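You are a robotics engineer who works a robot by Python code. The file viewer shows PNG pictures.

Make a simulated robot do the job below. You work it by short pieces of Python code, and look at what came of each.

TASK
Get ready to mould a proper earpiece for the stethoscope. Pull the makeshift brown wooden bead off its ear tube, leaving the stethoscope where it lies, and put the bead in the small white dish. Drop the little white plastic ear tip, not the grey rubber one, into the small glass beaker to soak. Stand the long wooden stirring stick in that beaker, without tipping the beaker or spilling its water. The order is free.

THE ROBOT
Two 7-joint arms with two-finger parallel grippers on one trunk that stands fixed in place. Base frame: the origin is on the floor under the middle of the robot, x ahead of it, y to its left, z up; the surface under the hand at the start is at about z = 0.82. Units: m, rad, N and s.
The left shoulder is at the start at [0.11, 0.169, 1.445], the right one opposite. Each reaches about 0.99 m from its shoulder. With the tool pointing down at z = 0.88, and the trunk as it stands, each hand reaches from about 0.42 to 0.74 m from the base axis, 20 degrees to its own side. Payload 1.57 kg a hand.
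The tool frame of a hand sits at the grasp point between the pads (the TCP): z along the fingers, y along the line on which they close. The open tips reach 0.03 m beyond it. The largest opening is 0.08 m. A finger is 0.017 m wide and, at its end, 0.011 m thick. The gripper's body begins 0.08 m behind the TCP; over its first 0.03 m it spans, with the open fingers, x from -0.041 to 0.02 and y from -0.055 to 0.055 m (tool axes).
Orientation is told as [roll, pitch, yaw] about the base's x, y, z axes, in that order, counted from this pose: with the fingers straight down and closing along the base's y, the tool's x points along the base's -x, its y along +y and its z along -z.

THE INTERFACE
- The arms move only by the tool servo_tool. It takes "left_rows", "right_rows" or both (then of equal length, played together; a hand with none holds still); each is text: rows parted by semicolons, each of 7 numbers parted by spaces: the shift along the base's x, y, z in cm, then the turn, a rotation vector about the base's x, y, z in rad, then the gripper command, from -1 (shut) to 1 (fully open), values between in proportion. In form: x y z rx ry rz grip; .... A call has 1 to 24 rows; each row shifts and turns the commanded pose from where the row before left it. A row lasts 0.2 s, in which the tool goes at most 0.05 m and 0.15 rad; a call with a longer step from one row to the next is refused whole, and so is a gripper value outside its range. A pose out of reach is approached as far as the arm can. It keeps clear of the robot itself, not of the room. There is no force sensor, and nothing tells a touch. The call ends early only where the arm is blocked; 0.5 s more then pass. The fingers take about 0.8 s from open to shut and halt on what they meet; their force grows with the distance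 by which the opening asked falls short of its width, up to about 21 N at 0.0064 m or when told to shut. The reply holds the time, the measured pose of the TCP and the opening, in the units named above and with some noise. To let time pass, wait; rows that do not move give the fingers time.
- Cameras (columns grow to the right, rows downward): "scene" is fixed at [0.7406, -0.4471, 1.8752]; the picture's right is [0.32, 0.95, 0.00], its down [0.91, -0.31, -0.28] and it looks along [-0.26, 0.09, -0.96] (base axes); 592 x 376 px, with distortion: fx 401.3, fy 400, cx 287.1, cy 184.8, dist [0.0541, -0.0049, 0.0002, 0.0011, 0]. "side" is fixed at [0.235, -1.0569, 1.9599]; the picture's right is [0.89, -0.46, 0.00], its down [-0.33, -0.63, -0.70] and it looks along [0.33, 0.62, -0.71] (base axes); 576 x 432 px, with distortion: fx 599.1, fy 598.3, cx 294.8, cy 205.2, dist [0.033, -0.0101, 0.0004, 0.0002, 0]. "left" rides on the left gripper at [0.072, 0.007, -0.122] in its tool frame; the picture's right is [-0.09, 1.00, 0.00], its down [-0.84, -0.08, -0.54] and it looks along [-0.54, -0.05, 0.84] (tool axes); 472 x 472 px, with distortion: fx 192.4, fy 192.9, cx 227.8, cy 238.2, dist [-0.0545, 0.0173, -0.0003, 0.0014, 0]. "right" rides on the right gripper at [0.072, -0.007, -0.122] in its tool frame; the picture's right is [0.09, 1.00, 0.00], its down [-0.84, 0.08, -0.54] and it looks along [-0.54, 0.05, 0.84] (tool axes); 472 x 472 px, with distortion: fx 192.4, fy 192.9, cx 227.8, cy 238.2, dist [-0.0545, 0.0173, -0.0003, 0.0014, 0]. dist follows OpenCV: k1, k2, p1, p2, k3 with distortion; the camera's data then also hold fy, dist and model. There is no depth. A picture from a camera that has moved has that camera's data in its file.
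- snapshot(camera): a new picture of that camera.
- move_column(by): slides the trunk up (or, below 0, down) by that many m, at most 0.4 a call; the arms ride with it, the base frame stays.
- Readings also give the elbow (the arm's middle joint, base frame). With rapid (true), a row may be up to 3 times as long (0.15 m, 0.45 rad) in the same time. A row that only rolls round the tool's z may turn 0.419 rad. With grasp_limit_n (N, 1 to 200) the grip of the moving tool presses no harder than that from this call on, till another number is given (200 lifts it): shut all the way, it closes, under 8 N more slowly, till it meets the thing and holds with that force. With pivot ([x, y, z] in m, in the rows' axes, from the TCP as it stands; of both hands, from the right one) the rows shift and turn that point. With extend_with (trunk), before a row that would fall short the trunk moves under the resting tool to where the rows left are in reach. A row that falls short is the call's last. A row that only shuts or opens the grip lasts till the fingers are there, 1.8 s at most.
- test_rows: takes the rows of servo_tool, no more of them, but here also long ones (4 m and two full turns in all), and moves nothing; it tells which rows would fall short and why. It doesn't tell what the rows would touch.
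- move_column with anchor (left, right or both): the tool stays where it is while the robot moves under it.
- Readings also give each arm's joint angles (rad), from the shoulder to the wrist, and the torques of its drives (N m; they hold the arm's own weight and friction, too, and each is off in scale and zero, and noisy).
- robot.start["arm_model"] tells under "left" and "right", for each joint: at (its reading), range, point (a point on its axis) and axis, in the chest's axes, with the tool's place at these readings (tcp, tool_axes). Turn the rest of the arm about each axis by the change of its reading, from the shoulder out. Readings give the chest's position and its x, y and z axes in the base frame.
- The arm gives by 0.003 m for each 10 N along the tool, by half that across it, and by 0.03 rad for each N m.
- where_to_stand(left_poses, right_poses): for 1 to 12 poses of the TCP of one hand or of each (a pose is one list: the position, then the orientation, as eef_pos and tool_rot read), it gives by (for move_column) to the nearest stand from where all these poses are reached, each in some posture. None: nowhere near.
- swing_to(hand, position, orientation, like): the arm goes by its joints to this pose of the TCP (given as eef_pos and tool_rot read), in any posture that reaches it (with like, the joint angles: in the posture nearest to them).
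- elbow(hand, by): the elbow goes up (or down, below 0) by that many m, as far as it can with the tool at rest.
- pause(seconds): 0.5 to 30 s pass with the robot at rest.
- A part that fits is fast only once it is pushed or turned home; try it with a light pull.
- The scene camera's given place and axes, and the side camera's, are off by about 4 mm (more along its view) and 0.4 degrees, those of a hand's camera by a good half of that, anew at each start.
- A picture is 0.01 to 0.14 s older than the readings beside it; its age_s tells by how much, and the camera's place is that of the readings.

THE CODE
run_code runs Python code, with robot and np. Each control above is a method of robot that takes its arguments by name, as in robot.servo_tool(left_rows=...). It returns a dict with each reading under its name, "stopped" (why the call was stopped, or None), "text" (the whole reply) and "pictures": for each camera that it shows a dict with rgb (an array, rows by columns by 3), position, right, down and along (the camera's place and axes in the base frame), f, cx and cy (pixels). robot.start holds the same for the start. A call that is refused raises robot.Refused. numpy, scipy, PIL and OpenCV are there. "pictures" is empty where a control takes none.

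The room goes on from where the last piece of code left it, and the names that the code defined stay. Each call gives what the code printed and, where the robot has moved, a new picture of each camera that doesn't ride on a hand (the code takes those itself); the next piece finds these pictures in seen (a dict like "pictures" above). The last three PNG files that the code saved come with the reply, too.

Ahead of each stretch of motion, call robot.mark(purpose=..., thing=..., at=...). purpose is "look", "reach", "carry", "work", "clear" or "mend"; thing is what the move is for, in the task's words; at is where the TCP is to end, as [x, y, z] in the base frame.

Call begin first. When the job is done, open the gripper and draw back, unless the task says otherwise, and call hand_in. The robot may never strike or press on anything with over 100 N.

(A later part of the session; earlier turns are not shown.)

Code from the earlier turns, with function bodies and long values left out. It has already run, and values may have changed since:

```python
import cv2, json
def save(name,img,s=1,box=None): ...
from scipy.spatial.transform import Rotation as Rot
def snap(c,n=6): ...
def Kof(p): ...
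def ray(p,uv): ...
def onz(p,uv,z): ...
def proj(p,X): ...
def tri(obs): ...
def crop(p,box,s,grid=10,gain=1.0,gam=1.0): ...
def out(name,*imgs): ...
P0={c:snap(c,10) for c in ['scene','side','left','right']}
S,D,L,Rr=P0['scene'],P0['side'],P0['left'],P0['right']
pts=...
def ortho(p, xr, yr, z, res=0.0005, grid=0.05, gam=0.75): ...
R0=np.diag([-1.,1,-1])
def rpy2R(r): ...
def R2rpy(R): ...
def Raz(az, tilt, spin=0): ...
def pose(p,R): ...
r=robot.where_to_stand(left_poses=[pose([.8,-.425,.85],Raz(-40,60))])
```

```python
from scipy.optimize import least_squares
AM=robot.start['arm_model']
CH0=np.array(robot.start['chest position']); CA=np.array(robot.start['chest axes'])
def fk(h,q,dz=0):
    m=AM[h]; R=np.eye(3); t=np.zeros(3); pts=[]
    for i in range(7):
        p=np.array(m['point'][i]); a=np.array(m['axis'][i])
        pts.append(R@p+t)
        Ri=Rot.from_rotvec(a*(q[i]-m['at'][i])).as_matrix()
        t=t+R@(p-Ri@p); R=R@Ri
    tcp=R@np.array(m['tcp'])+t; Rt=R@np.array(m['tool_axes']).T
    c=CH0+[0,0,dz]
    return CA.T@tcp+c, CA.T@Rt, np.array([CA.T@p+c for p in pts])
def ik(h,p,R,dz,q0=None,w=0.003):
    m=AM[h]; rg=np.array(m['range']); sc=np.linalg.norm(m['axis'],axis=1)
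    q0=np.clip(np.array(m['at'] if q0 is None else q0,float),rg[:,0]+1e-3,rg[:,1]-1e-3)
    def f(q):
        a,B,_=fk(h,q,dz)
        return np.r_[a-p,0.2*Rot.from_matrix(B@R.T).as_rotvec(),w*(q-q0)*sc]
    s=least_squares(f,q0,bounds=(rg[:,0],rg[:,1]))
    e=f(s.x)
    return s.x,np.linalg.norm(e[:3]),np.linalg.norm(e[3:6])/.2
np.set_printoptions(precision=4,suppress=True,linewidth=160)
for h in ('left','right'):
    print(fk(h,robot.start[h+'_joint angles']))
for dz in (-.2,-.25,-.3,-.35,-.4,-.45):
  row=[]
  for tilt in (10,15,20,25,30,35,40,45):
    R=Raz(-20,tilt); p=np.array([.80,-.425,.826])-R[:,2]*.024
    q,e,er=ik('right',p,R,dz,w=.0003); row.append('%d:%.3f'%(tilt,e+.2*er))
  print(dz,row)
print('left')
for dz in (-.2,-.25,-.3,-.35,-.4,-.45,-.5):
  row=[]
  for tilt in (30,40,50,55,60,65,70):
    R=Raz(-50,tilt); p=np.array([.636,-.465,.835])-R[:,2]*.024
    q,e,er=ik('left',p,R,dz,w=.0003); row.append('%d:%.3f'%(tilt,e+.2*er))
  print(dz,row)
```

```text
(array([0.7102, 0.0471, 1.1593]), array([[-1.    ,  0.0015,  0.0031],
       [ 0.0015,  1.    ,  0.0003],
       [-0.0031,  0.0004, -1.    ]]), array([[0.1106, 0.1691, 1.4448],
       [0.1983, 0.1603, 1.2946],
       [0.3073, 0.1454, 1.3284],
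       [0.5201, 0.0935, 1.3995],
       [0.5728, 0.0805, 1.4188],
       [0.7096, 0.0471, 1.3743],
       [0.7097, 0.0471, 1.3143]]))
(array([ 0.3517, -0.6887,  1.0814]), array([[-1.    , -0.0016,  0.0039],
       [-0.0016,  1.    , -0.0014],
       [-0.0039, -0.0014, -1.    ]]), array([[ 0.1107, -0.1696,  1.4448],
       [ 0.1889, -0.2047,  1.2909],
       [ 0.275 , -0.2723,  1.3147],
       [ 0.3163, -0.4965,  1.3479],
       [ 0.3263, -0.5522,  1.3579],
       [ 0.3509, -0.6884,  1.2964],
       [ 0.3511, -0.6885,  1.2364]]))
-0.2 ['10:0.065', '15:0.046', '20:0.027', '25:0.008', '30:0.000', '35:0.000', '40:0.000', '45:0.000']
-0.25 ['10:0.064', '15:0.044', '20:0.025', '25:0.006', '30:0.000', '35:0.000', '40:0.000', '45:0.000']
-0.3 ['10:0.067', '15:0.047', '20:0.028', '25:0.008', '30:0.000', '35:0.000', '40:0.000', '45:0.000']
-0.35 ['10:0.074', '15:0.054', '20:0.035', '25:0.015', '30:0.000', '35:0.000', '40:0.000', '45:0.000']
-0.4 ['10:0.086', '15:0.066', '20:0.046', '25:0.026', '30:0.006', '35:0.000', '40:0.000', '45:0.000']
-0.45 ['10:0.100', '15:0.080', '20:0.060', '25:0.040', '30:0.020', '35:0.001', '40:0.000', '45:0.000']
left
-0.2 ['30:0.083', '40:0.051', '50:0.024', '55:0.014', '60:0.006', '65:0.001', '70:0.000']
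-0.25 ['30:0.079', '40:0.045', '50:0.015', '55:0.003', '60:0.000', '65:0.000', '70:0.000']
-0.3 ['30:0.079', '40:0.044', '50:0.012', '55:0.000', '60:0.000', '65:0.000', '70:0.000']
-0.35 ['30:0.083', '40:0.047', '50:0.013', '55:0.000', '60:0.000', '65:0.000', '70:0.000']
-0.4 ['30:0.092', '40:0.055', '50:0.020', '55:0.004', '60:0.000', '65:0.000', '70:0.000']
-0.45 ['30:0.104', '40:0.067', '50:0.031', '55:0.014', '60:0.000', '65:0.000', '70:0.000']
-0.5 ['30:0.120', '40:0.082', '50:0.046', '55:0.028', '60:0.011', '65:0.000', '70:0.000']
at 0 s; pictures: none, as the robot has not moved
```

```python
ST=robot.start
def cur(h,st=None):
    st=st or ST
    return np.array(st[h+'_eef_pos']),rpy2R(st[h+'_tool_rot'])
def row(dp,rv,g): return ' '.join('%.4f'%x for x in list(np.array(dp)*100)+list(rv))+' %.4f'%g
def test(h,wps,g=1,st=None):
    p,R=cur(h,st); rows=[]
    for p1,R1 in wps:
        rows.append(row(np.array(p1)-p,Rot.from_matrix(R1@R.T).as_rotvec(),g)); p,R=np.array(p1),R1
    return robot.test_rows(**{h+'_rows':';'.join(rows)})
for dz in (-.2,-.25,-.3,-.35,-.4):
  for tilt in (22,26,30,34):
    R=Raz(-20,tilt); p=np.array([.80,-.425,.826-dz])-R[:,2]*.024
    r=test('right',[([.6,-.3,1.15],Raz(-10,0)),(p,R)])
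    print(dz,tilt,r['text'].replace('\n',' | '))
```

```text
-0.2 22 right hand would fall short: row 1, 2 (row 1: joint 3, 6 at its end (1 is at the shoulder); short by 0.38 m and 0.14 rad; no clear posture reaches the last pose from here; it does with the tool turned by [0.105, -0.227, 0.07] rad about the base axes; with extend_with the robot looks for a place from which the rows are in reach)
-0.2 26 right hand would fall short: row 1, 2 (row 1: joint 3, 6 at its end (1 is at the shoulder); short by 0.38 m and 0.14 rad; another posture of the arm reaches the last pose; with extend_with the robot looks for a place from which the rows are in reach)
-0.2 30 right hand would fall short: row 1, 2 (row 1: joint 3, 6 at its end (1 is at the shoulder); short by 0.38 m and 0.14 rad; another posture of the arm reaches the last pose; with extend_with the robot looks for a place from which the rows are in reach)
-0.2 34 right hand would fall short: row 1, 2 (row 1: joint 3, 6 at its end (1 is at the shoulder); short by 0.38 m and 0.14 rad; another posture of the arm reaches the last pose; with extend_with the robot looks for a place from which the rows are in reach)
-0.25 22 right hand would fall short: row 1, 2 (row 1: joint 3, 6 at its end (1 is at the shoulder); short by 0.38 m and 0.14 rad; no clear posture reaches the last pose from here; it does with the tool turned by [0.105, -0.227, 0.07] rad about the base axes; with extend_with the robot looks for a place from which the rows are in reach)
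-0.25 26 right hand would fall short: row 1, 2 (row 1: joint 3, 6 at its end (1 is at the shoulder); short by 0.38 m and 0.14 rad; another posture of the arm reaches the last pose; with extend_with the robot looks for a place from which the rows are in reach)
-0.25 30 right hand would fall short: row 1, 2 (row 1: joint 3, 6 at its end (1 is at the shoulder); short by 0.38 m and 0.14 rad; another posture of the arm reaches the last pose; with extend_with the robot looks for a place from which the rows are in reach)
-0.25 34 right hand would fall short: row 1, 2 (row 1: joint 3, 6 at its end (1 is at the shoulder); short by 0.38 m and 0.14 rad; another posture of the arm reaches the last pose; with extend_with the robot looks for a place from which the rows are in reach)
-0.3 22 right hand would fall short: row 1, 2 (row 1: joint 3, 6 at its end (1 is at the shoulder); short by 0.38 m and 0.14 rad; no clear posture reaches the last pose from here; it does with the tool turned by [0.105, -0.227, 0.07] rad about the base axes; with extend_with the robot looks for a place from which the rows are in reach)
-0.3 26 right hand would fall short: row 1, 2 (row 1: joint 3, 6 at its end (1 is at the shoulder); short by 0.38 m and 0.14 rad; another posture of the arm reaches the last pose; with extend_with the robot looks for a place from which the rows are in reach)
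-0.3 30 right hand would fall short: row 1, 2 (row 1: joint 3, 6 at its end (1 is at the shoulder); short by 0.38 m and 0.14 rad; another posture of the arm reaches the last pose; with extend_with the robot looks for a place from which the rows are in reach)
-0.3 34 right hand would fall short: row 1, 2 (row 1: joint 3, 6 at its end (1 is at the shoulder); short by 0.38 m and 0.14 rad; another posture of the arm reaches the last pose; with extend_with the robot looks for a place from which the rows are in reach)
-0.35 22 right hand would fall short: row 1, 2 (row 1: joint 3, 6 at its end (1 is at the shoulder); short by 0.38 m and 0.14 rad; no clear posture reaches the last pose from here; it does with the tool turned by [0.105, -0.227, 0.07] rad about the base axes; with extend_with the robot looks for a place from which the rows are in reach)
-0.35 26 right hand would fall short: row 1, 2 (row 1: joint 3, 6 at its end (1 is at the shoulder); short by 0.38 m and 0.14 rad; another posture of the arm reaches the last pose; with extend_with the robot looks for a place from which the rows are in reach)
-0.35 30 right hand would fall short: row 1, 2 (row 1: joint 3, 6 at its end (1 is at the shoulder); short by 0.38 m and 0.14 rad; another posture of the arm reaches the last pose; with extend_with the robot looks for a place from which the rows are in reach)
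-0.35 34 right hand would fall short: row 1, 2 (row 1: joint 3, 6 at its end (1 is at the shoulder); short by 0.38 m and 0.14 rad; another posture of the arm reaches the last pose; with extend_with the robot looks for a place from which the rows are in reach)
-0.4 22 right hand would fall short: row 1, 2 (row 1: joint 3, 6 at its end (1 is at the shoulder); short by 0.38 m and 0.14 rad; no clear posture reaches the last pose from here; it does with the tool turned by [0.105, -0.227, 0.07] rad about the base axes; with extend_with the robot looks for a place from which the rows are in reach)
-0.4 26 right hand would fall short: row 1, 2 (row 1: joint 3, 6 at its end (1 is at the shoulder); short by 0.38 m and 0.14 rad; the last pose is in reach with the trunk moved by 0.05 m; with extend_with the robot looks for a place from which the rows are in reach)
-0.4 30 right hand would fall short: row 1, 2 (row 1: joint 3, 6 at its end (1 is at the shoulder); short by 0.38 m and 0.14 rad; another posture of the arm reaches the last pose; with extend_with the robot looks for a place from which the rows are in reach)
-0.4 34 right hand would fall short: row 1, 2 (row 1: joint 3, 6 at its end (1 is at the shoulder); short by 0.38 m and 0.14 rad; another posture of the arm reaches the last pose; with extend_with the robot looks for a place from which the rows are in reach)
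at 0 s; pictures: scene, side
```

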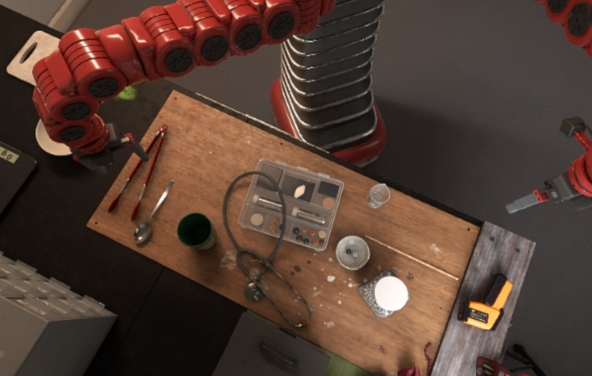

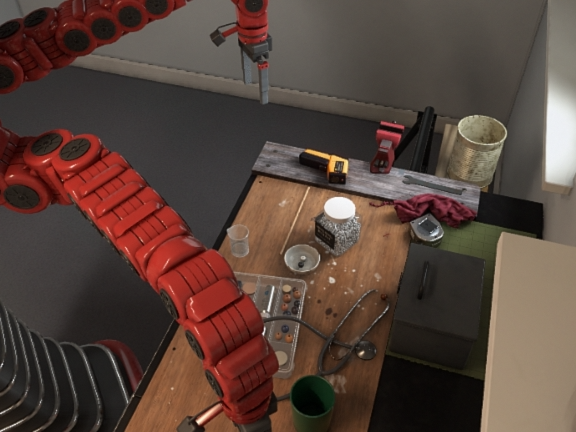

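```python
def best(h,p,R,dz):
    res=[]
    for q0 in ([0,.45,0,-.1,0,-.4,0],[0.3,.35,.5,.2,-.5,-.5,0],[-.3,.35,-.5,.2,.5,-.5,0],[0,.3,0,.15,0,-.5,0],[0,.5,0,-.15,0,-.3,-2],[0.3,.35,.5,.2,-.5,-.5,-2]):
        q,e,er=ik(h,np.array(p),R,dz,q0,w=.0005); res.append((round(e+.2*er,3),q))
    res.sort(key=lambda x:x[0]); return res
def tip2tcp(p,R,d=.03): return np.array(p)-R[:,2]*d
keys={'tip':(tip2tcp([.686,-.245,.826],Raz(45,8)),Raz(45,8)),
'tip hi':(tip2tcp([.686,-.245,.91],Raz(45,8)),Raz(45,8)),
'beaker':(tip2tcp([.565,-.139,.895],Raz(45,8)),Raz(45,8)),
'beaker2':(tip2tcp([.565,-.139,.895],Raz(45,0)),Raz(45,0)),
'bead up':(tip2tcp([.80,-.425,.826],Raz(-57,40,180),.026),Raz(-57,40,180)),
'bead dn':(tip2tcp([.80,-.425,.826],Raz(-57,40),.026),Raz(-57,40)),
'stick':(tip2tcp([.733,-.114,.821],Raz(45,8)),Raz(45,8)),
'stick b':(tip2tcp([.58,-.10,.93],Raz(70,68)),Raz(70,68)),
}
for k,(p,R) in keys.items():
    for dz in (0,-.1,-.15,-.2,-.25):
        res=best('right',p,R,dz)
        print(k,dz,[r[0] for r in res],res[0][1].round(2), 'elbow',fk('right',res[0][1],dz)[2][3].round(2))
```

```text
tip 0 [np.float64(0.0), np.float64(0.0), np.float64(0.0), np.float64(0.0), np.float64(0.0), np.float64(0.0)] [ 0.21  0.43 -0.05 -0.01  0.09 -0.39 -0.94] elbow [ 0.51 -0.26  1.2 ]
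tip -0.1 [np.float64(0.0), np.float64(0.0), np.float64(0.0), np.float64(0.0), np.float64(0.0), np.float64(0.0)] [ 0.29  0.54 -0.11 -0.1   0.13 -0.38 -0.91] elbow [ 0.52 -0.27  1.21]
tip -0.15 [np.float64(0.0), np.float64(0.0), np.float64(0.0), np.float64(0.0), np.float64(0.0), np.float64(0.0)] [ 0.27  0.58 -0.1  -0.13  0.15 -0.39 -0.92] elbow [ 0.51 -0.26  1.21]
tip -0.2 [np.float64(0.0), np.float64(0.0), np.float64(0.0), np.float64(0.0), np.float64(0.0), np.float64(0.0)] [ 0.24  0.63 -0.07 -0.14  0.16 -0.41 -0.94] elbow [ 0.51 -0.26  1.2 ]
tip -0.25 [np.float64(0.0), np.float64(0.0), np.float64(0.0), np.float64(0.0), np.float64(0.0), np.float64(0.0)] [ 0.5   0.65 -0.25 -0.09  0.28 -0.49 -0.82] elbow [ 0.48 -0.27  1.16]
tip hi 0 [np.float64(0.0), np.float64(0.0), np.float64(0.0), np.float64(0.0), np.float64(0.0), np.float64(0.0)] [ 0.29  0.52 -0.11 -0.09  0.12 -0.38 -0.91] elbow [ 0.52 -0.27  1.3 ]
tip hi -0.1 [np.float64(0.0), np.float64(0.0), np.float64(0.0), np.float64(0.0), np.float64(0.0), np.float64(0.0)] [ 0.25  0.61 -0.08 -0.14  0.16 -0.4  -0.94] elbow [ 0.51 -0.26  1.28]
tip hi -0.15 [np.float64(0.0), np.float64(0.0), np.float64(0.0), np.float64(0.0), np.float64(0.0), np.float64(0.0)] [ 0.34  0.65 -0.15 -0.13  0.21 -0.44 -0.89] elbow [ 0.49 -0.26  1.26]
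tip hi -0.2 [np.float64(0.0), np.float64(0.0), np.float64(0.0), np.float64(0.0), np.float64(0.0), np.float64(0.0)] [ 0.63  0.65 -0.33 -0.02  0.32 -0.55 -0.73] elbow [ 0.47 -0.29  1.2 ]
tip hi -0.25 [np.float64(0.0), np.float64(0.0), np.float64(0.0), np.float64(0.0), np.float64(0.008), np.float64(0.008)] [ 0.66  0.65 -0.34  0.04  0.35 -0.64 -0.66] elbow [ 0.46 -0.29  1.15]
beaker 0 [np.float64(0.0), np.float64(0.0), np.float64(0.0), np.float64(0.0), np.float64(0.0), np.float64(0.0)] [ 0.42  0.57 -0.4  -0.24  0.27 -0.2  -0.62] elbow [ 0.49 -0.19  1.33]
beaker -0.1 [np.float64(0.029), np.float64(0.029), np.float64(0.032), np.float64(0.032), np.float64(0.066), np.float64(0.066)] [ 0.82  0.65 -0.63 -0.1   0.46 -0.41 -0.5 ] elbow [ 0.42 -0.22  1.26]
beaker -0.15 [np.float64(0.048), np.float64(0.048), np.float64(0.048), np.float64(0.048), np.float64(0.091), np.float64(0.091)] [ 0.89  0.65 -0.63 -0.02  0.47 -0.53 -0.42] elbow [ 0.42 -0.24  1.21]
beaker -0.2 [np.float64(0.051), np.float64(0.051), np.float64(0.051), np.float64(0.051), np.float64(0.098), np.float64(0.098)] [ 0.94  0.65 -0.63  0.06  0.5  -0.63 -0.33] elbow [ 0.42 -0.26  1.16]
beaker -0.25 [np.float64(0.043), np.float64(0.043), np.float64(0.043), np.float64(0.043), np.float64(0.111), np.float64(0.111)] [ 0.99  0.65 -0.63  0.12  0.56 -0.68 -0.25] elbow [ 0.41 -0.28  1.11]
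beaker2 0 [np.float64(0.0), np.float64(0.0), np.float64(0.0), np.float64(0.0), np.float64(0.0), np.float64(0.0)] [ 0.15  0.57 -0.23 -0.25  0.09 -0.23 -0.54] elbow [ 0.51 -0.15  1.33]
beaker2 -0.1 [np.float64(0.009), np.float64(0.009), np.float64(0.021), np.float64(0.021), np.float64(0.043), np.float64(0.043)] [ 0.76  0.65 -0.63 -0.09  0.37 -0.46 -0.39] elbow [ 0.43 -0.2   1.26]
beaker2 -0.15 [np.float64(0.027), np.float64(0.027), np.float64(0.027), np.float64(0.027), np.float64(0.065), np.float64(0.065)] [ 0.82  0.65 -0.63 -0.01  0.38 -0.57 -0.34] elbow [ 0.42 -0.22  1.21]
beaker2 -0.2 [np.float64(0.029), np.float64(0.029), np.float64(0.029), np.float64(0.029), np.float64(0.07), np.float64(0.07)] [ 0.87  0.65 -0.63  0.06  0.42 -0.66 -0.27] elbow [ 0.42 -0.24  1.16]
beaker2 -0.25 [np.float64(0.043), np.float64(0.043), np.float64(0.043), np.float64(0.043), np.float64(0.087), np.float64(0.087)] [ 0.93  0.65 -0.63  0.1   0.49 -0.68 -0.24] elbow [ 0.42 -0.26  1.11]
bead up 0 [np.float64(0.071), np.float64(0.071), np.float64(0.071), np.float64(0.071), np.float64(0.071), np.float64(0.071)] [ 0.06  0.34  0.04  0.1  -0.51 -0.31 -2.1 ] elbow [ 0.49 -0.23  1.12]
bead up -0.1 [np.float64(0.024), np.float64(0.024), np.float64(0.024), np.float64(0.024), np.float64(0.024), np.float64(0.024)] [ 0.05  0.4   0.03  0.1  -0.53 -0.38 -2.16] elbow [ 0.51 -0.23  1.08]
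bead up -0.15 [np.float64(0.008), np.float64(0.008), np.float64(0.008), np.float64(0.008), np.float64(0.008), np.float64(0.008)] [ 0.05  0.44  0.03  0.1  -0.53 -0.42 -2.21] elbow [ 0.52 -0.23  1.06]
bead up -0.2 [np.float64(0.0), np.float64(0.0), np.float64(0.0), np.float64(0.0), np.float64(0.0), np.float64(0.0)] [ 0.1   0.49 -0.01  0.05 -0.56 -0.42 -2.17] elbow [ 0.53 -0.23  1.06]
bead up -0.25 [np.float64(0.0), np.float64(0.0), np.float64(0.0), np.float64(0.0), np.float64(0.0), np.float64(0.0)] [ 0.14  0.54 -0.04  0.02 -0.57 -0.42 -2.15] elbow [ 0.53 -0.24  1.06]
bead dn 0 [np.float64(0.071), np.float64(0.071), np.float64(0.071), np.float64(0.071), np.float64(0.071), np.float64(0.074)] [ 0.06  0.34  0.04  0.1  -0.51 -0.31  1.04] elbow [ 0.49 -0.23  1.12]
bead dn -0.1 [np.float64(0.024), np.float64(0.024), np.float64(0.024), np.float64(0.024), np.float64(0.024), np.float64(0.026)] [ 0.05  0.4   0.03  0.1  -0.53 -0.38  0.98] elbow [ 0.51 -0.23  1.08]
bead dn -0.15 [np.float64(0.008), np.float64(0.008), np.float64(0.008), np.float64(0.008), np.float64(0.008), np.float64(0.01)] [ 0.05  0.44  0.03  0.1  -0.53 -0.42  0.93] elbow [ 0.52 -0.23  1.06]
bead dn -0.2 [np.float64(0.0), np.float64(0.0), np.float64(0.0), np.float64(0.0), np.float64(0.0), np.float64(0.0)] [-0.02  0.49  0.08  0.06 -0.52 -0.42  0.9 ] elbow [ 0.53 -0.23  1.06]
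bead dn -0.25 [np.float64(0.0), np.float64(0.0), np.float64(0.0), np.float64(0.0), np.float64(0.0), np.float64(0.0)] [-0.07  0.53  0.12  0.03 -0.53 -0.42  0.87] elbow [ 0.53 -0.22  1.05]
stick 0 [np.float64(0.02), np.float64(0.02), np.float64(0.02), np.float64(0.02), np.float64(0.02), np.float64(0.02)] [-0.19  0.38  0.07  0.11  0.15 -0.47 -0.74] elbow [ 0.51 -0.16  1.15]
stick -0.1 [np.float64(0.0), np.float64(0.0), np.float64(0.0), np.float64(0.0), np.float64(0.0), np.float64(0.0)] [-0.05  0.49 -0.03  0.01  0.08 -0.46 -0.7 ] elbow [ 0.53 -0.16  1.16]
stick -0.15 [np.float64(0.0), np.float64(0.0), np.float64(0.0), np.float64(0.0), np.float64(0.0), np.float64(0.0)] [-0.02  0.54 -0.05 -0.03  0.09 -0.46 -0.68] elbow [ 0.53 -0.17  1.16]
stick -0.2 [np.float64(0.0), np.float64(0.0), np.float64(0.0), np.float64(0.0), np.float64(0.0), np.float64(0.0)] [-0.01  0.58 -0.06 -0.04  0.1  -0.48 -0.67] elbow [ 0.53 -0.17  1.15]
stick -0.25 [np.float64(0.0), np.float64(0.0), np.float64(0.0), np.float64(0.0), np.float64(0.0), np.float64(0.0)] [-0.02  0.61 -0.05 -0.05  0.11 -0.51 -0.67] elbow [ 0.52 -0.17  1.13]
stick b 0 [np.float64(0.0), np.float64(0.0), np.float64(0.0), np.float64(0.0), np.float64(0.0), np.float64(0.0)] [ 1.3   0.26 -0.48 -0.01  0.58 -0.41 -1.93] elbow [ 0.34 -0.37  1.12]
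stick b -0.1 [np.float64(0.0), np.float64(0.0), np.float64(0.0), np.float64(0.0), np.float64(0.0), np.float64(0.026)] [ 1.44  0.35 -0.63 -0.05  0.74 -0.39 -1.77] elbow [ 0.33 -0.39  1.1 ]
stick b -0.15 [np.float64(0.0), np.float64(0.0), np.float64(0.0), np.float64(0.0), np.float64(0.012), np.float64(0.043)] [ 1.35  0.52 -0.63 -0.16  1.39 -0.38 -2.12] elbow [ 0.36 -0.39  1.14]
stick b -0.2 [np.float64(0.0), np.float64(0.01), np.float64(0.01), np.float64(0.033), np.float64(0.033), np.float64(0.051)] [ 0.55  0.26 -0.06  0.48  1.44 -0.68 -0.5 ] elbow [ 0.39 -0.34  0.85]
stick b -0.25 [np.float64(0.0), np.float64(0.032), np.float64(0.032), np.float64(0.049), np.float64(0.071), np.float64(0.071)] [ 0.55  0.31 -0.07  0.48  1.51 -0.68 -0.33] elbow [ 0.42 -0.35  0.84]
at 0 s; pictures: none, as the robot has not moved
```

```python
from scipy.interpolate import CubicSpline, PchipInterpolator
from scipy.spatial.transform import RotationSpline
CMD={h:[*cur(h),1.0] for h in ('left','right')}
def gw(w): return float(np.clip(w/0.04-1,-1,1))
def mkpath(h,wps,g=None,vmax=.04,wmax=.12,ease=True,nmin=1,gspan=(0,.7)):
    p0,Ra,g0=CMD[h]
    Ps=np.array([p0]+[w[0] for w in wps],float); Rs=[Ra]+[w[1] for w in wps]
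    seg=[max(np.linalg.norm(Ps[i+1]-Ps[i])/vmax,Rot.from_matrix(Rs[i+1]@Rs[i].T).magnitude()/wmax,1e-3) for i in range(len(wps))]
    T=np.r_[0,np.cumsum(seg)]
    fp=PchipInterpolator(T,Ps) if len(wps)>1 else (lambda t: Ps[0]+np.outer(np.atleast_1d(t)/T[-1],Ps[1]-Ps[0]))
    from scipy.spatial.transform import Slerp
    fr=Slerp(T,Rot.from_matrix(np.array(Rs)))
    n=max(nmin,int(np.ceil(T[-1])))
    while True:
        w=np.ones(n)
        if ease and n>=3:
            w[0]=.5; w[-1]=.4
            if n>=6: w[1]=.85; w[-2]=.75
        t=np.clip(np.cumsum(w)/w.sum()*T[-1],0,T[-1])
        Pn=np.vstack([Ps[0],fp(t)]); Rn=[Ra]+list(fr(t).as_matrix())
        dp=np.diff(Pn,axis=0); rv=np.array([Rot.from_matrix(Rn[i+1]@Rn[i].T).as_rotvec() for i in range(n)])
        if np.linalg.norm(dp,axis=1).max()<=min(.049,vmax*1.2) and np.linalg.norm(rv,axis=1).max()<=min(.148,wmax*1.2): break
        n+=1
    g1=g0 if g is None else g
    gs=[g0+(g1-g0)*np.clip(((i+1)/n-gspan[0])/(gspan[1]-gspan[0]),0,1) for i in range(n)]
    rows=[row(dp[i],rv[i],gs[i]) for i in range(n)]
    return dict(h=h,rows=rows,end=[Pn[-1],Rn[-1],g1],P=Pn,R=Rn)
def chk(pl):
    rows=pl['rows']
    r=robot.test_rows(**{pl['h']+'_rows':';'.join(rows[:24])}); print(len(rows),'rows:',r['text']); return r
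def show(r,h='right'):
    global ST
    ST=r; p,R=cur(h,r)
    print('t',r['time_s'],'stopped',r['stopped'],'tcp',p,'err',((p-CMD[h][0])*1000).round(1),'roterr',Rot.from_matrix(R@CMD[h][1].T).as_rotvec().round(3),'w',r[h+'_grip_width'])
    print('  q',r[h+'_joint angles'],'tau',r[h+'_joint torques'],'elbow',r[h+'_elbow'],'chest',r['chest position'])
def run(pl,**kw):
    h=pl['h']; rows=pl['rows']
    for i in range(0,len(rows),24):
        r=robot.servo_tool(**{h+'_rows':';'.join(rows[i:i+24])},**kw)
        if r['stopped'] or 'short' in r['text']: print(r['text']); break
    CMD[h]=list(pl['end']); show(r,h); return r
def arc(az,rad,z): return np.array([.11+rad*np.cos(np.radians(az)),-.169+rad*np.sin(np.radians(az)),z])
Rt=Raz(45,8)
WT=np.array([.686,-.245,.83])
pre=WT-Rt[:,2]*.10
pl=mkpath('right',[(arc(-45,.575,1.06),Raz(15,2)),(arc(-25,.575,1.02),Raz(32,5)),(pre,Rt)],g=gw(.03))
print(pre);chk(pl)
```

```text
[ 0.6762 -0.2548  0.929 ]
15 rows: every row is in reach
at 0 s; pictures: scene, side
```

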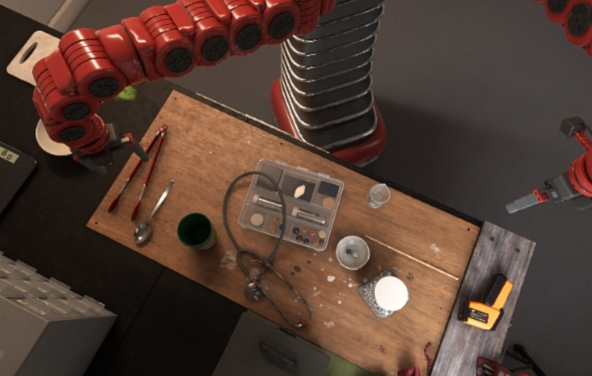

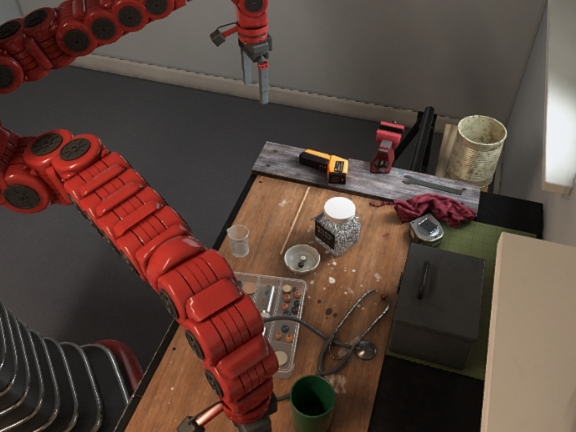

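```python
pre=WT-Rt[:,2]*.075
pl=mkpath('right',[(arc(-45,.575,1.06),Raz(15,2)),(arc(-24,.572,1.015),Raz(34,5)),(WT-Rt[:,2]*.125+[0,-.008,0],Raz(44,8)),(pre,Rt)],g=gw(.028))
r=chk(pl)
if 'every row' in r['text']:
    robot.mark(purpose='reach',thing='white plastic ear tip',at=pre.tolist())
    run(pl)
    H1=snap('right',8)
    out('a.png',crop(H1,(0,0,472,472),2,grid=50))
    out('b.png',crop(H1,(160,140,300,280),7))
```

```text
17 rows: every row is in reach
t 4.8 stopped None tcp [ 0.678  -0.2518  0.904 ] err [-0.6  0.6 -0.3] roterr [ 0.002 -0.    -0.001] w 0.0279
  q [-0.468, 0.525, 0.459, -0.091, 0.143, -0.387, -1.288] tau [-0.87, 11.46, -0.1, 2.78, -0.01, 0.03, -0.06] elbow [0.4951, -0.2063, 1.2523] chest [0.0041, -0.0013, 1.3605]
at 5 s; pictures: scene, side, a.png, b.png
```

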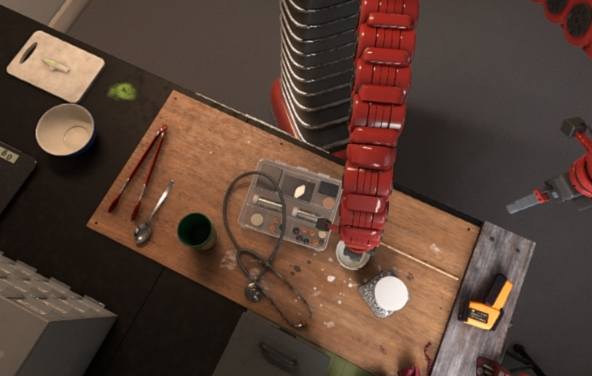

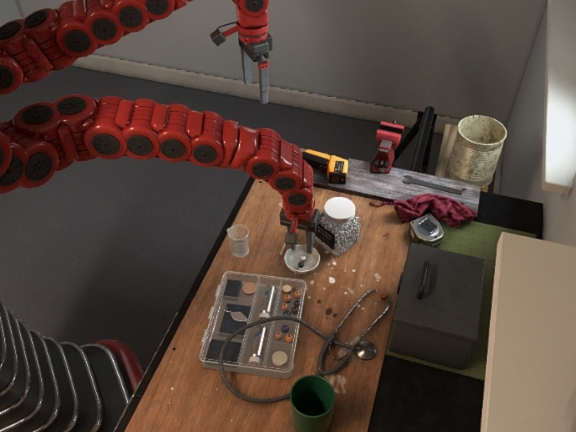

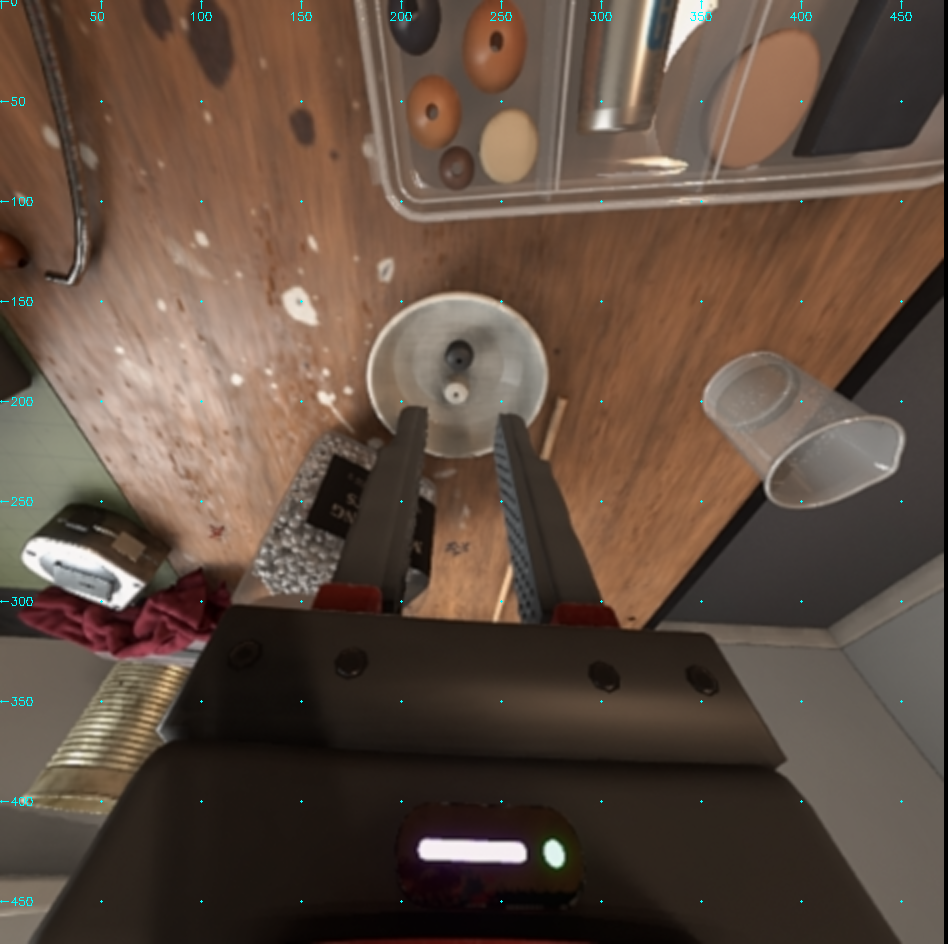

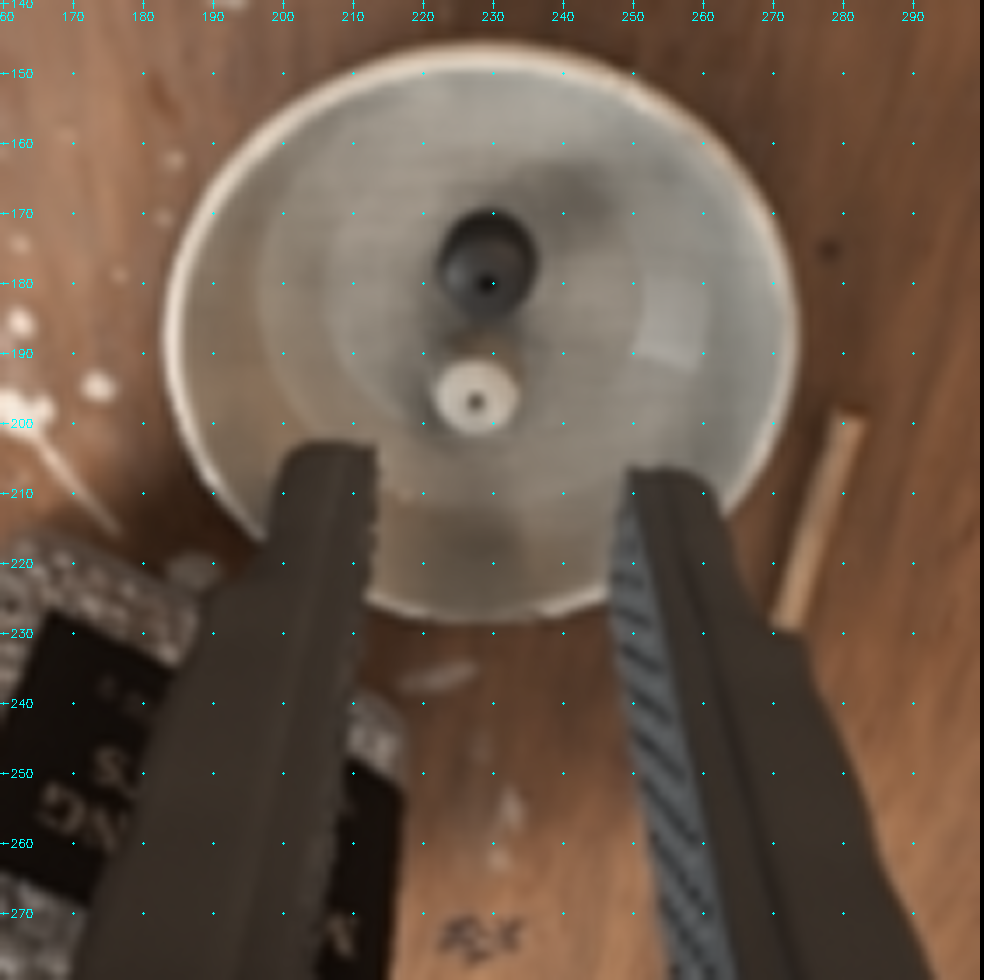

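```python
def toolpose(p,h='right'):
    # tool pose from the camera pose given with the picture
    c=CAMT[h]; Rc=np.array([p['right'],p['down'],p['along']]).T
    Rtool=Rc@c[1].T; return p['position']-Rtool@c[0],Rtool
CAMT={}
for h,pp in (('right',P0['right']),('left',P0['left'])):
    L_=[robot.snapshot(camera=h) for i in range(3)]
    print(L_[0].keys())
    break
p,R=CMD['right'][:2]
pm,Rm=cur('right')
print('cam in tool',Rm.T@(H1['position']-pm), Rm.T@np.array([H1['right'],H1['down'],H1['along']]).T)
for sx in (.0085,-.0085):
  for sy in (-.01395,.01395):
    print(sx,sy,proj(H1,pm+Rm@np.array([sx,sy,.03])))
for k,uv in {'white':(227.5,196.8),'grey':(229.2,179),'stick0':(280.8,199),'stain2':(150.5,63),'white stain':(150,152),'dishrim':(228.3,187),'bead':(3,124)}.items():
    o=[(p_,u) for p_,u in zip([S,D,L],pts[k]) if u is not None]
    print(k,tri(o+[(H1,uv)]),tri([o[0],o[2],(H1,uv)]),tri([o[2],(H1,uv)]))
out('a.png',crop(H1,(0,20,210,230),5))
out('b.png',crop(H1,(340,165,465,265),7))
```

```text
dict_keys(['stopped', 'text', 'taken', 'pictures'])
cam in tool [ 0.0727 -0.0073 -0.123 ] [[ 0.0902 -0.8361 -0.5411]
 [ 0.9959  0.076   0.0486]
 [ 0.0005 -0.5433  0.8396]]
0.0085 -0.01395 [213.2587 202.8039]
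0.0085 0.01395 [245.8561 205.5608]
-0.0085 -0.01395 [212.3004 220.5671]
-0.0085 0.01395 [243.2143 223.0512]
white (array([ 0.6853, -0.2453,  0.837 ]), [0.0013, 0.0033, 0.0018, 0.001]) (array([ 0.6863, -0.2459,  0.8365]), [0.0005, 0.0009, 0.001]) (array([ 0.6862, -0.2462,  0.8363]), [0.0009, 0.0009])
grey (array([ 0.6721, -0.2581,  0.8326]), [0.001, 0.0033, 0.0018, 0.0007]) (array([ 0.6732, -0.2587,  0.8324]), [0.0002, 0.0007, 0.0006]) (array([ 0.6733, -0.2587,  0.8323]), [0.0006, 0.0006])
stick0 (array([ 0.6468, -0.1991,  0.8227]), [0.0016, 0.0026, 0.0018, 0.0015]) (array([ 0.6475, -0.1997,  0.822 ]), [0.0008, 0.0011, 0.0018]) (array([ 0.6471, -0.1998,  0.8221]), [0.0015, 0.0015])
stain2 (array([ 0.6632, -0.3638,  0.8185]), [0.0016, 0.003, 0.0018, 0.003]) (array([ 0.6642, -0.3649,  0.8168]), [0.0018, 0.0009, 0.0025]) (array([ 0.6647, -0.3686,  0.8115]), [0.0004, 0.0004])
white stain (array([ 0.7208, -0.3243,  0.8167]), [0.0022, 0.0032, 0.0018, 0.0025]) (array([ 0.722 , -0.325 ,  0.8158]), [0.0021, 0.0009, 0.0023]) (array([ 0.7224, -0.327 ,  0.8134]), [0.0009, 0.0009])
dishrim (array([ 0.6778, -0.2523,  0.8437]), [0.0029, 0.0035, 0.0006, 0.0047]) (array([ 0.6785, -0.2534,  0.8405]), [0.0034, 0.0014, 0.0028]) (array([ 0.6776, -0.2554,  0.8395]), [0.0011, 0.0011])
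bead (array([ 0.7982, -0.4258,  0.8264]), [0.0015, 0.0022, 0.0017, 0.0023]) (array([ 0.7994, -0.4269,  0.8252]), [0.0015, 0.0009, 0.002]) (array([ 0.8015, -0.4306,  0.8216]), [0.0002, 0.0002])
at 5 s; pictures: a.png, b.png
```

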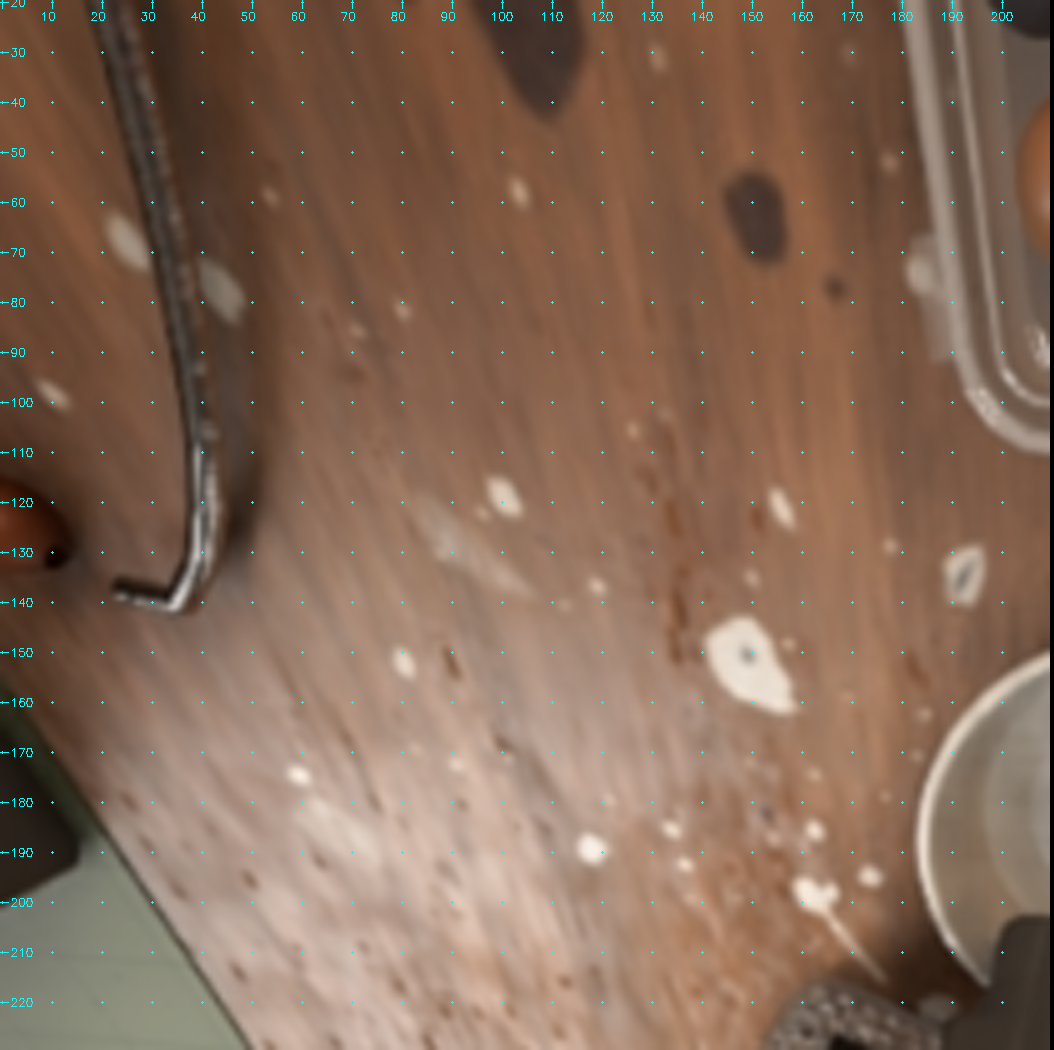

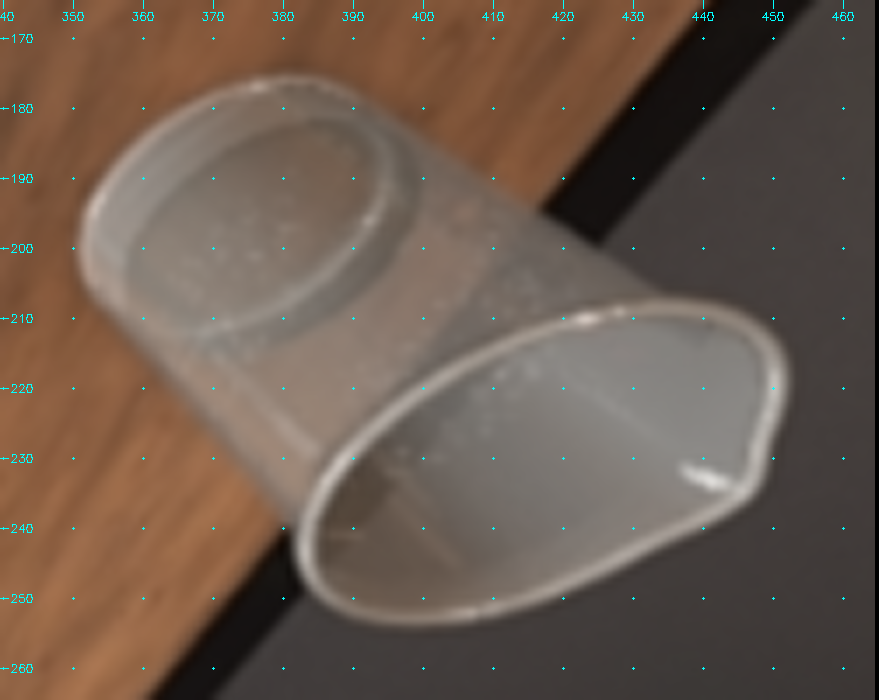

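```python
def patch(p,c,half,res=.0005):
    n=int(2*half/res); g=(np.arange(n)-(n-1)/2)*res
    X,Y=np.meshgrid(c[0]+g,c[1]+g,indexing='ij')
    uv=proj(p,np.stack([X.ravel(),Y.ravel(),np.full(X.size,c[2])],-1)).reshape(n,n,2).astype(np.float32)
    h_,w_=p['rgb'].shape[:2]
    ok=uv[...,0].min()>1 and uv[...,1].min()>1 and uv[...,0].max()<w_-2 and uv[...,1].max()<h_-2
    im=cv2.remap(np.log(p['rgb'].mean(2)+10).astype(np.float32),uv[...,0],uv[...,1],cv2.INTER_CUBIC)
    im=cv2.GaussianBlur(im,(0,0),2.5)-cv2.GaussianBlur(im,(0,0),14)
    return im,ok
def match(pa,pb,c,half=.011,sr=.008,res=.0005):
    a,oa=patch(pa,c,half,res); b,ob=patch(pb,c,half+sr,res)
    if not(oa and ob): return None,0
    m=cv2.matchTemplate(b,a,cv2.TM_CCOEFF_NORMED); i,j=np.unravel_index(m.argmax(),m.shape)
    if min(i,j)==0 or i==m.shape[0]-1 or j==m.shape[1]-1: return None,0
    di=.5*(m[i-1,j]-m[i+1,j])/(m[i-1,j]-2*m[i,j]+m[i+1,j]); dj=.5*(m[i,j-1]-m[i,j+1])/(m[i,j-1]-2*m[i,j]+m[i,j+1])
    sh=(np.array([i+di,j+dj])-(np.array(m.shape)-1)/2)*res
    return proj(pb,np.array(c)+[sh[0],sh[1],0]),float(m[i,j])
marks=[(.6645,-.363),(.671,-.397),(.722,-.323),(.783,-.323),(.775,-.371),(.732,-.371),(.753,-.283),(.823,-.368),(.678,-.309),(.781,-.135),(.735,-.043),(.718,.061),(.915,-.265),(.694,-.337),(.744,-.427)]
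views={'S':S,'D':D,'L0':L,'H1':H1}
OBS=[] # (name, view, uv, sigma)
for i,m in enumerate(marks):
    c=[m[0],m[1],.819]; ok=[]
    for v in ('D','L0','H1'):
        uv,sc=match(S,views[v],c)
        if uv is not None and sc>.8: OBS.append(('m%d'%i,v,uv,.35 if v!='H1' else .7)); ok.append((v,round(sc,2),uv.round(1)))
    if ok: OBS.append(('m%d'%i,'S',proj(S,c),.3))
    print(i,m,ok)
out('a.png',crop(P0['right'],(160,180,320,260),7))
out('b.png',crop(P0['left'],(150,180,310,260),7))
```

```text
0 (0.6645, -0.363) [('D', 0.99, array([318.4, 301.1])), ('L0', 0.96, array([ 46.4, 151.4])), ('H1', 0.97, array([152. ,  62.9]))]
1 (0.671, -0.397) [('D', 0.98, array([328.2, 310.9])), ('L0', 0.96, array([ 34.6, 156.1]))]
2 (0.722, -0.323) [('D', 0.99, array([331.3, 279.7])), ('L0', 0.98, array([ 74.9, 175.1])), ('H1', 0.97, array([149.9, 153.2]))]
3 (0.783, -0.323) [('D', 0.99, array([353.2, 270.1])), ('L0', 0.95, array([ 86.7, 198.9])), ('H1', 0.92, array([118.3, 189.4]))]
4 (0.775, -0.371) [('D', 0.95, array([361. , 285.5])), ('L0', 0.93, array([ 68.2, 197.8])), ('H1', 0.88, array([ 80.4, 151.9]))]
5 (0.732, -0.371) [('D', 0.98, array([345.4, 292.5])), ('L0', 0.97, array([ 59.2, 181.4])), ('H1', 0.95, array([100. , 119.5]))]
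6 (0.753, -0.283) [('D', 0.97, array([334., 263.])), ('L0', 0.92, array([ 96.1, 186.1])), ('H1', 0.9, array([162.7, 198.4]))]
7 (0.823, -0.368) [('D', 0.98, array([377.6, 277.1])), ('H1', 0.91, array([ 65.1, 183. ]))]
8 (0.678, -0.309) [('D', 0.97, array([312.2, 282. ])), ('H1', 0.95, array([191., 134.]))]
9 (0.781, -0.135) [('L0', 0.91, array([156.7, 191.3])), ('H1', 0.81, array([226.9, 272.5]))]
10 (0.735, -0.043) [('D', 0.96, array([282.8, 203.4])), ('L0', 0.95, array([189.8, 168.4]))]
11 (0.718, 0.061) [('D', 0.98, array([260.3, 181.9])), ('L0', 0.96, array([233.9, 156.2]))]
12 (0.915, -0.265) [('D', 0.91, array([385.5, 234.8])), ('L0', 0.84, array([126. , 240.1])), ('H1', 0.94, array([109. , 264.9]))]
13 (0.694, -0.337) [('D', 0.97, array([324. , 288.3])), ('L0', 0.97, array([ 63.7, 163.8])), ('H1', 0.93, array([155.8, 120.2]))]
14 (0.744, -0.427) [('D', 0.96, array([362.7, 308.3]))]
at 5 s; pictures: a.png, b.png
```

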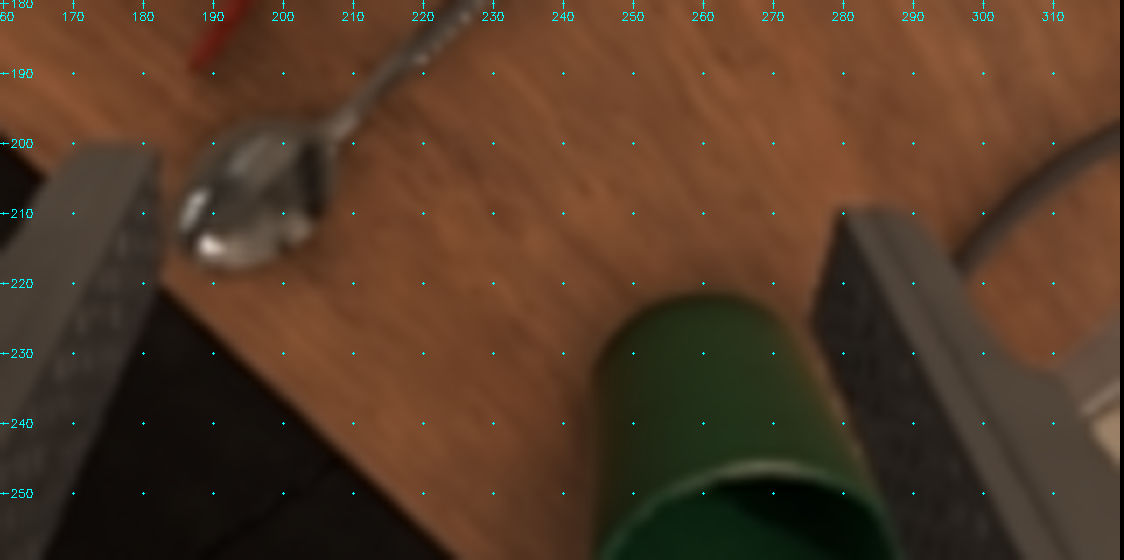

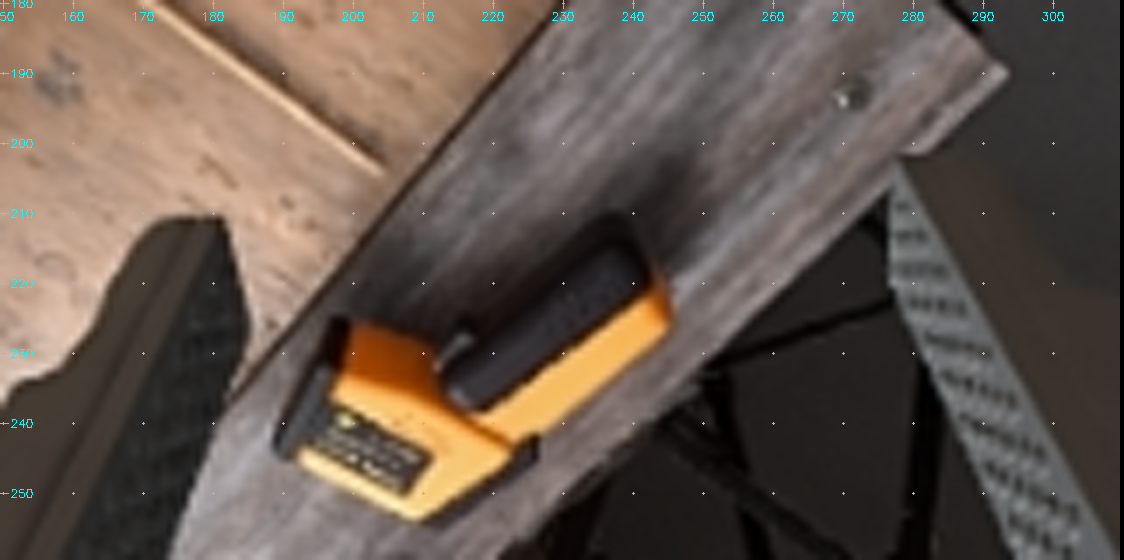

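```python
def toolview(h):
    s=1 if h=='right' else -1
    r=np.array([.0905*s,.9959,0]); a=np.array([-.541,.0492*s,.8396]); a/=np.linalg.norm(a); r-=a*(r@a); r/=np.linalg.norm(r)
    v=dict(P0[h]); v.update(position=np.array([.072,-.007*s,-.122]),right=r,along=a,down=np.cross(a,r)); return v
views['TR']=toolview('right'); views['TL']=toolview('left')
camof={'S':'scene','D':'side','L0':'left','H1':'right','TR':'right','TL':'left'}
FING=[('TR',-.04,(182.3,200.6)),('TR',.04,(279.3,209.3)),('TR',-.01395,(213.3,203.3)),('TR',.01395,(249,206.3)),('TL',-.04,(181.5,210.5)),('TL',.04,(278,201.5))]
OBS=[o for o in OBS if not(o[0]=='m9' and o[1]=='H1')]
for k,hs in {'white':(227.5,196.8),'stick0':(280.8,199),'bead':None,'grey':None}.items():
    for v,u in zip(['S','D','L0'],pts[k]): OBS.append((k,v,np.array(u),.6))
    if hs: OBS.append((k,'H1',np.array(hs),.8))
for v,u in zip(['S','D','L0'],[(457.6,279),(309,186.3),(204.4,204.2)]): OBS.append(('stick1',v,np.array(u),.6))
def adj(p,d):
    R=np.array([p['right'],p['down'],p['along']]).T
    q=dict(p); q['position']=p['position']+R@d[:3]; R=R@Rot.from_rotvec(d[3:6]).as_matrix()
    q['right'],q['down'],q['along']=R.T; return q
cams=['scene','side','left','right']
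def BA(verbose=True):
    global CAL,ZT,PT,VA
    names=sorted({o[0] for o in OBS}); vs=[v for v in views if camof[v] in('left','right') and v[0]!='T']
    X0=[tri([(views[o[1]],o[2]) for o in OBS if o[0]==n])[0] for n in names]
    def unpack(x):
        cal={c:x[6*i:6*i+6] for i,c in enumerate(cams)}; k=24
        pv={v:x[k+6*i:k+6*i+6] for i,v in enumerate(vs)}; k+=6*len(vs)
        return cal,pv,x[k],x[k+1],dict(zip(names,x[k+2:].reshape(-1,3)))
    def f(x):
        cal,pv,zt,e,X=unpack(x); res=[]
        V={v:adj(views[v],cal[camof[v]]+pv.get(v,0)) for v in views}
        for v in V:
            oo=[o for o in OBS if o[1]==v]
            if oo: res+=list(((np.atleast_2d(proj(V[v],[X[o[0]] for o in oo]))-[o[2] for o in oo])/np.array([[o[3]] for o in oo])).ravel())
        for v,y,uv in FING: res+=list((proj(V[v],[.0085,y+np.sign(y)*e,.03])-uv)/np.array([.5,1.0]))
        for c in cams: res+=list(cal[c]/(np.array([.003,.003,.005,.005,.005,.005])*(1 if c in('scene','side') else .55)))
        for v in vs: res+=list(pv[v]/np.array([.0005]*3+[.0015]*3))
        for n in names:
            if n[0]=='m': res.append((X[n][2]-zt)/.0003)
        res.append(e/.002)
        return np.array(res)
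    x0=np.r_[np.zeros(24+6*len(vs)),.819,0,np.ravel(X0)]
    s=least_squares(f,x0,loss='soft_l1',f_scale=1.5,x_scale=.001)
    CAL,pv,ZT,e,PT=unpack(s.x); VA={v:adj(views[v],CAL[camof[v]]+pv.get(v,0)) for v in views}
    cov=np.linalg.inv(s.jac.T@s.jac); sd=unpack(np.sqrt(np.diag(cov)))
    print('rms',np.sqrt(np.mean(s.fun**2)),'ZT',ZT,sd[2],'e',e)
    if verbose:
        for c in cams: print(c,CAL[c])
        for n in names:
            if n[0]!='m': print(n,PT[n],sd[4][n])
BA()
def circ_fit(obs,x0):
    def f(x):
        return [np.linalg.norm(onz(VA[v],uv,x[2])[:2]-x[:2])-x[3] for v,L_ in obs.items() for uv in L_]
    s=least_squares(f,x0); return s.x,np.abs(s.fun).max()
print('dish rim',circ_fit({'H1':[(184.3,187),(229,147),(272.5,187),(229,227.7),(195,161),(262,160.5),(193,213)],'S':[(336,252),(352,235.8),(368.8,253),(353,268.8)],'L0':[(67,147),(80,133.8),(107.5,160),(94,174.7)],'D':[(284.5,257),(302,244.3),(319,257),(302,270.7)]},[.68,-.25,.845,.04]))
print('beaker rim',circ_fit({'H1':[(383,243),(390,228.5),(405,217),(423,210),(437,208.3),(450.5,219),(400,253),(415,250.3)],'S':[(370,193.5),(380,202.6),(389.3,194),(374,186)],'L0':[(89,72),(100,57.3),(120.5,82),(108,96.3),(95,88)],'D':[(238.5,224.3),(248,231.5),(238.5,239.2),(230,235.5)]},[.565,-.139,.886,.022]))
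print('beaker base',circ_fit({'H1':[(351.5,200),(355,190),(365,181),(381,176)],'L0':[(135.5,86),(127,97.5),(131,76)],'D':[(239.3,256.5),(248,251),(231,251)]},[.565,-.139,.82,.02]))
h=VA['H1']
print('white w',onz(h,(221.5,196),.836)-onz(h,(233.6,196),.836),'grey w',onz(h,(222.2,177),.83)-onz(h,(236.3,178),.83))
for z in (.821,.823,.825,.828,.832):
    print(z,'floor ring',onz(h,(206.5,181),z),onz(h,(251.5,183),z),onz(h,(196.5,181),z),onz(h,(260.5,184),z))
```

```text
rms 0.2715074940373892 ZT 0.8181676936172073 0.0016951496297185143 e 0.0010532107156854828
scene [-0.0015 -0.     -0.0024  0.0008 -0.0018  0.0026]
side [ 0.0009  0.0001  0.     -0.0015  0.0028  0.0018]
left [-0.0021 -0.0013 -0.0002  0.0014 -0.0012 -0.0013]
right [-0.0015 -0.0009  0.0013  0.0002 -0.0007 -0.0002]
bead [ 0.7985 -0.4293  0.8259] [0.0013 0.0013 0.0023]
grey [ 0.6719 -0.2617  0.8326] [0.0011 0.0012 0.0022]
stick0 [ 0.6468 -0.2025  0.8235] [0.001 0.001 0.002]
stick1 [ 0.8248 -0.0246  0.8225] [0.0015 0.0014 0.0029]
white [ 0.6853 -0.2485  0.8379] [0.001 0.001 0.002]
dish rim (array([ 0.679 , -0.2546,  0.8471,  0.0417]), np.float64(0.001417550804371795))
beaker rim (array([ 0.5653, -0.142 ,  0.8886,  0.0243]), np.float64(0.0018002468463650424))
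beaker base (array([ 0.565 , -0.142 ,  0.8209,  0.0214]), np.float64(0.0009956082813201636))
white w [ 0.0096 -0.008   0.    ] grey w [ 0.0102 -0.0098  0.    ]
0.821 floor ring [ 0.6968 -0.2699  0.821 ] [ 0.6613 -0.2376  0.821 ] [ 0.7049 -0.2768  0.821 ] [ 0.6546 -0.2306  0.821 ]
0.823 floor ring [ 0.696  -0.2705  0.823 ] [ 0.6609 -0.2385  0.823 ] [ 0.7041 -0.2773  0.823 ] [ 0.6542 -0.2315  0.823 ]
0.825 floor ring [ 0.6952 -0.271   0.825 ] [ 0.6605 -0.2394  0.825 ] [ 0.7032 -0.2777  0.825 ] [ 0.6539 -0.2325  0.825 ]
0.828 floor ring [ 0.694  -0.2718  0.828 ] [ 0.6599 -0.2406  0.828 ] [ 0.7019 -0.2784  0.828 ] [ 0.6534 -0.2339  0.828 ]
0.832 floor ring [ 0.6925 -0.2728  0.832 ] [ 0.6591 -0.2424  0.832 ] [ 0.7002 -0.2793  0.832 ] [ 0.6527 -0.2357  0.832 ]
at 5 s; pictures: none, as the robot has not moved
```

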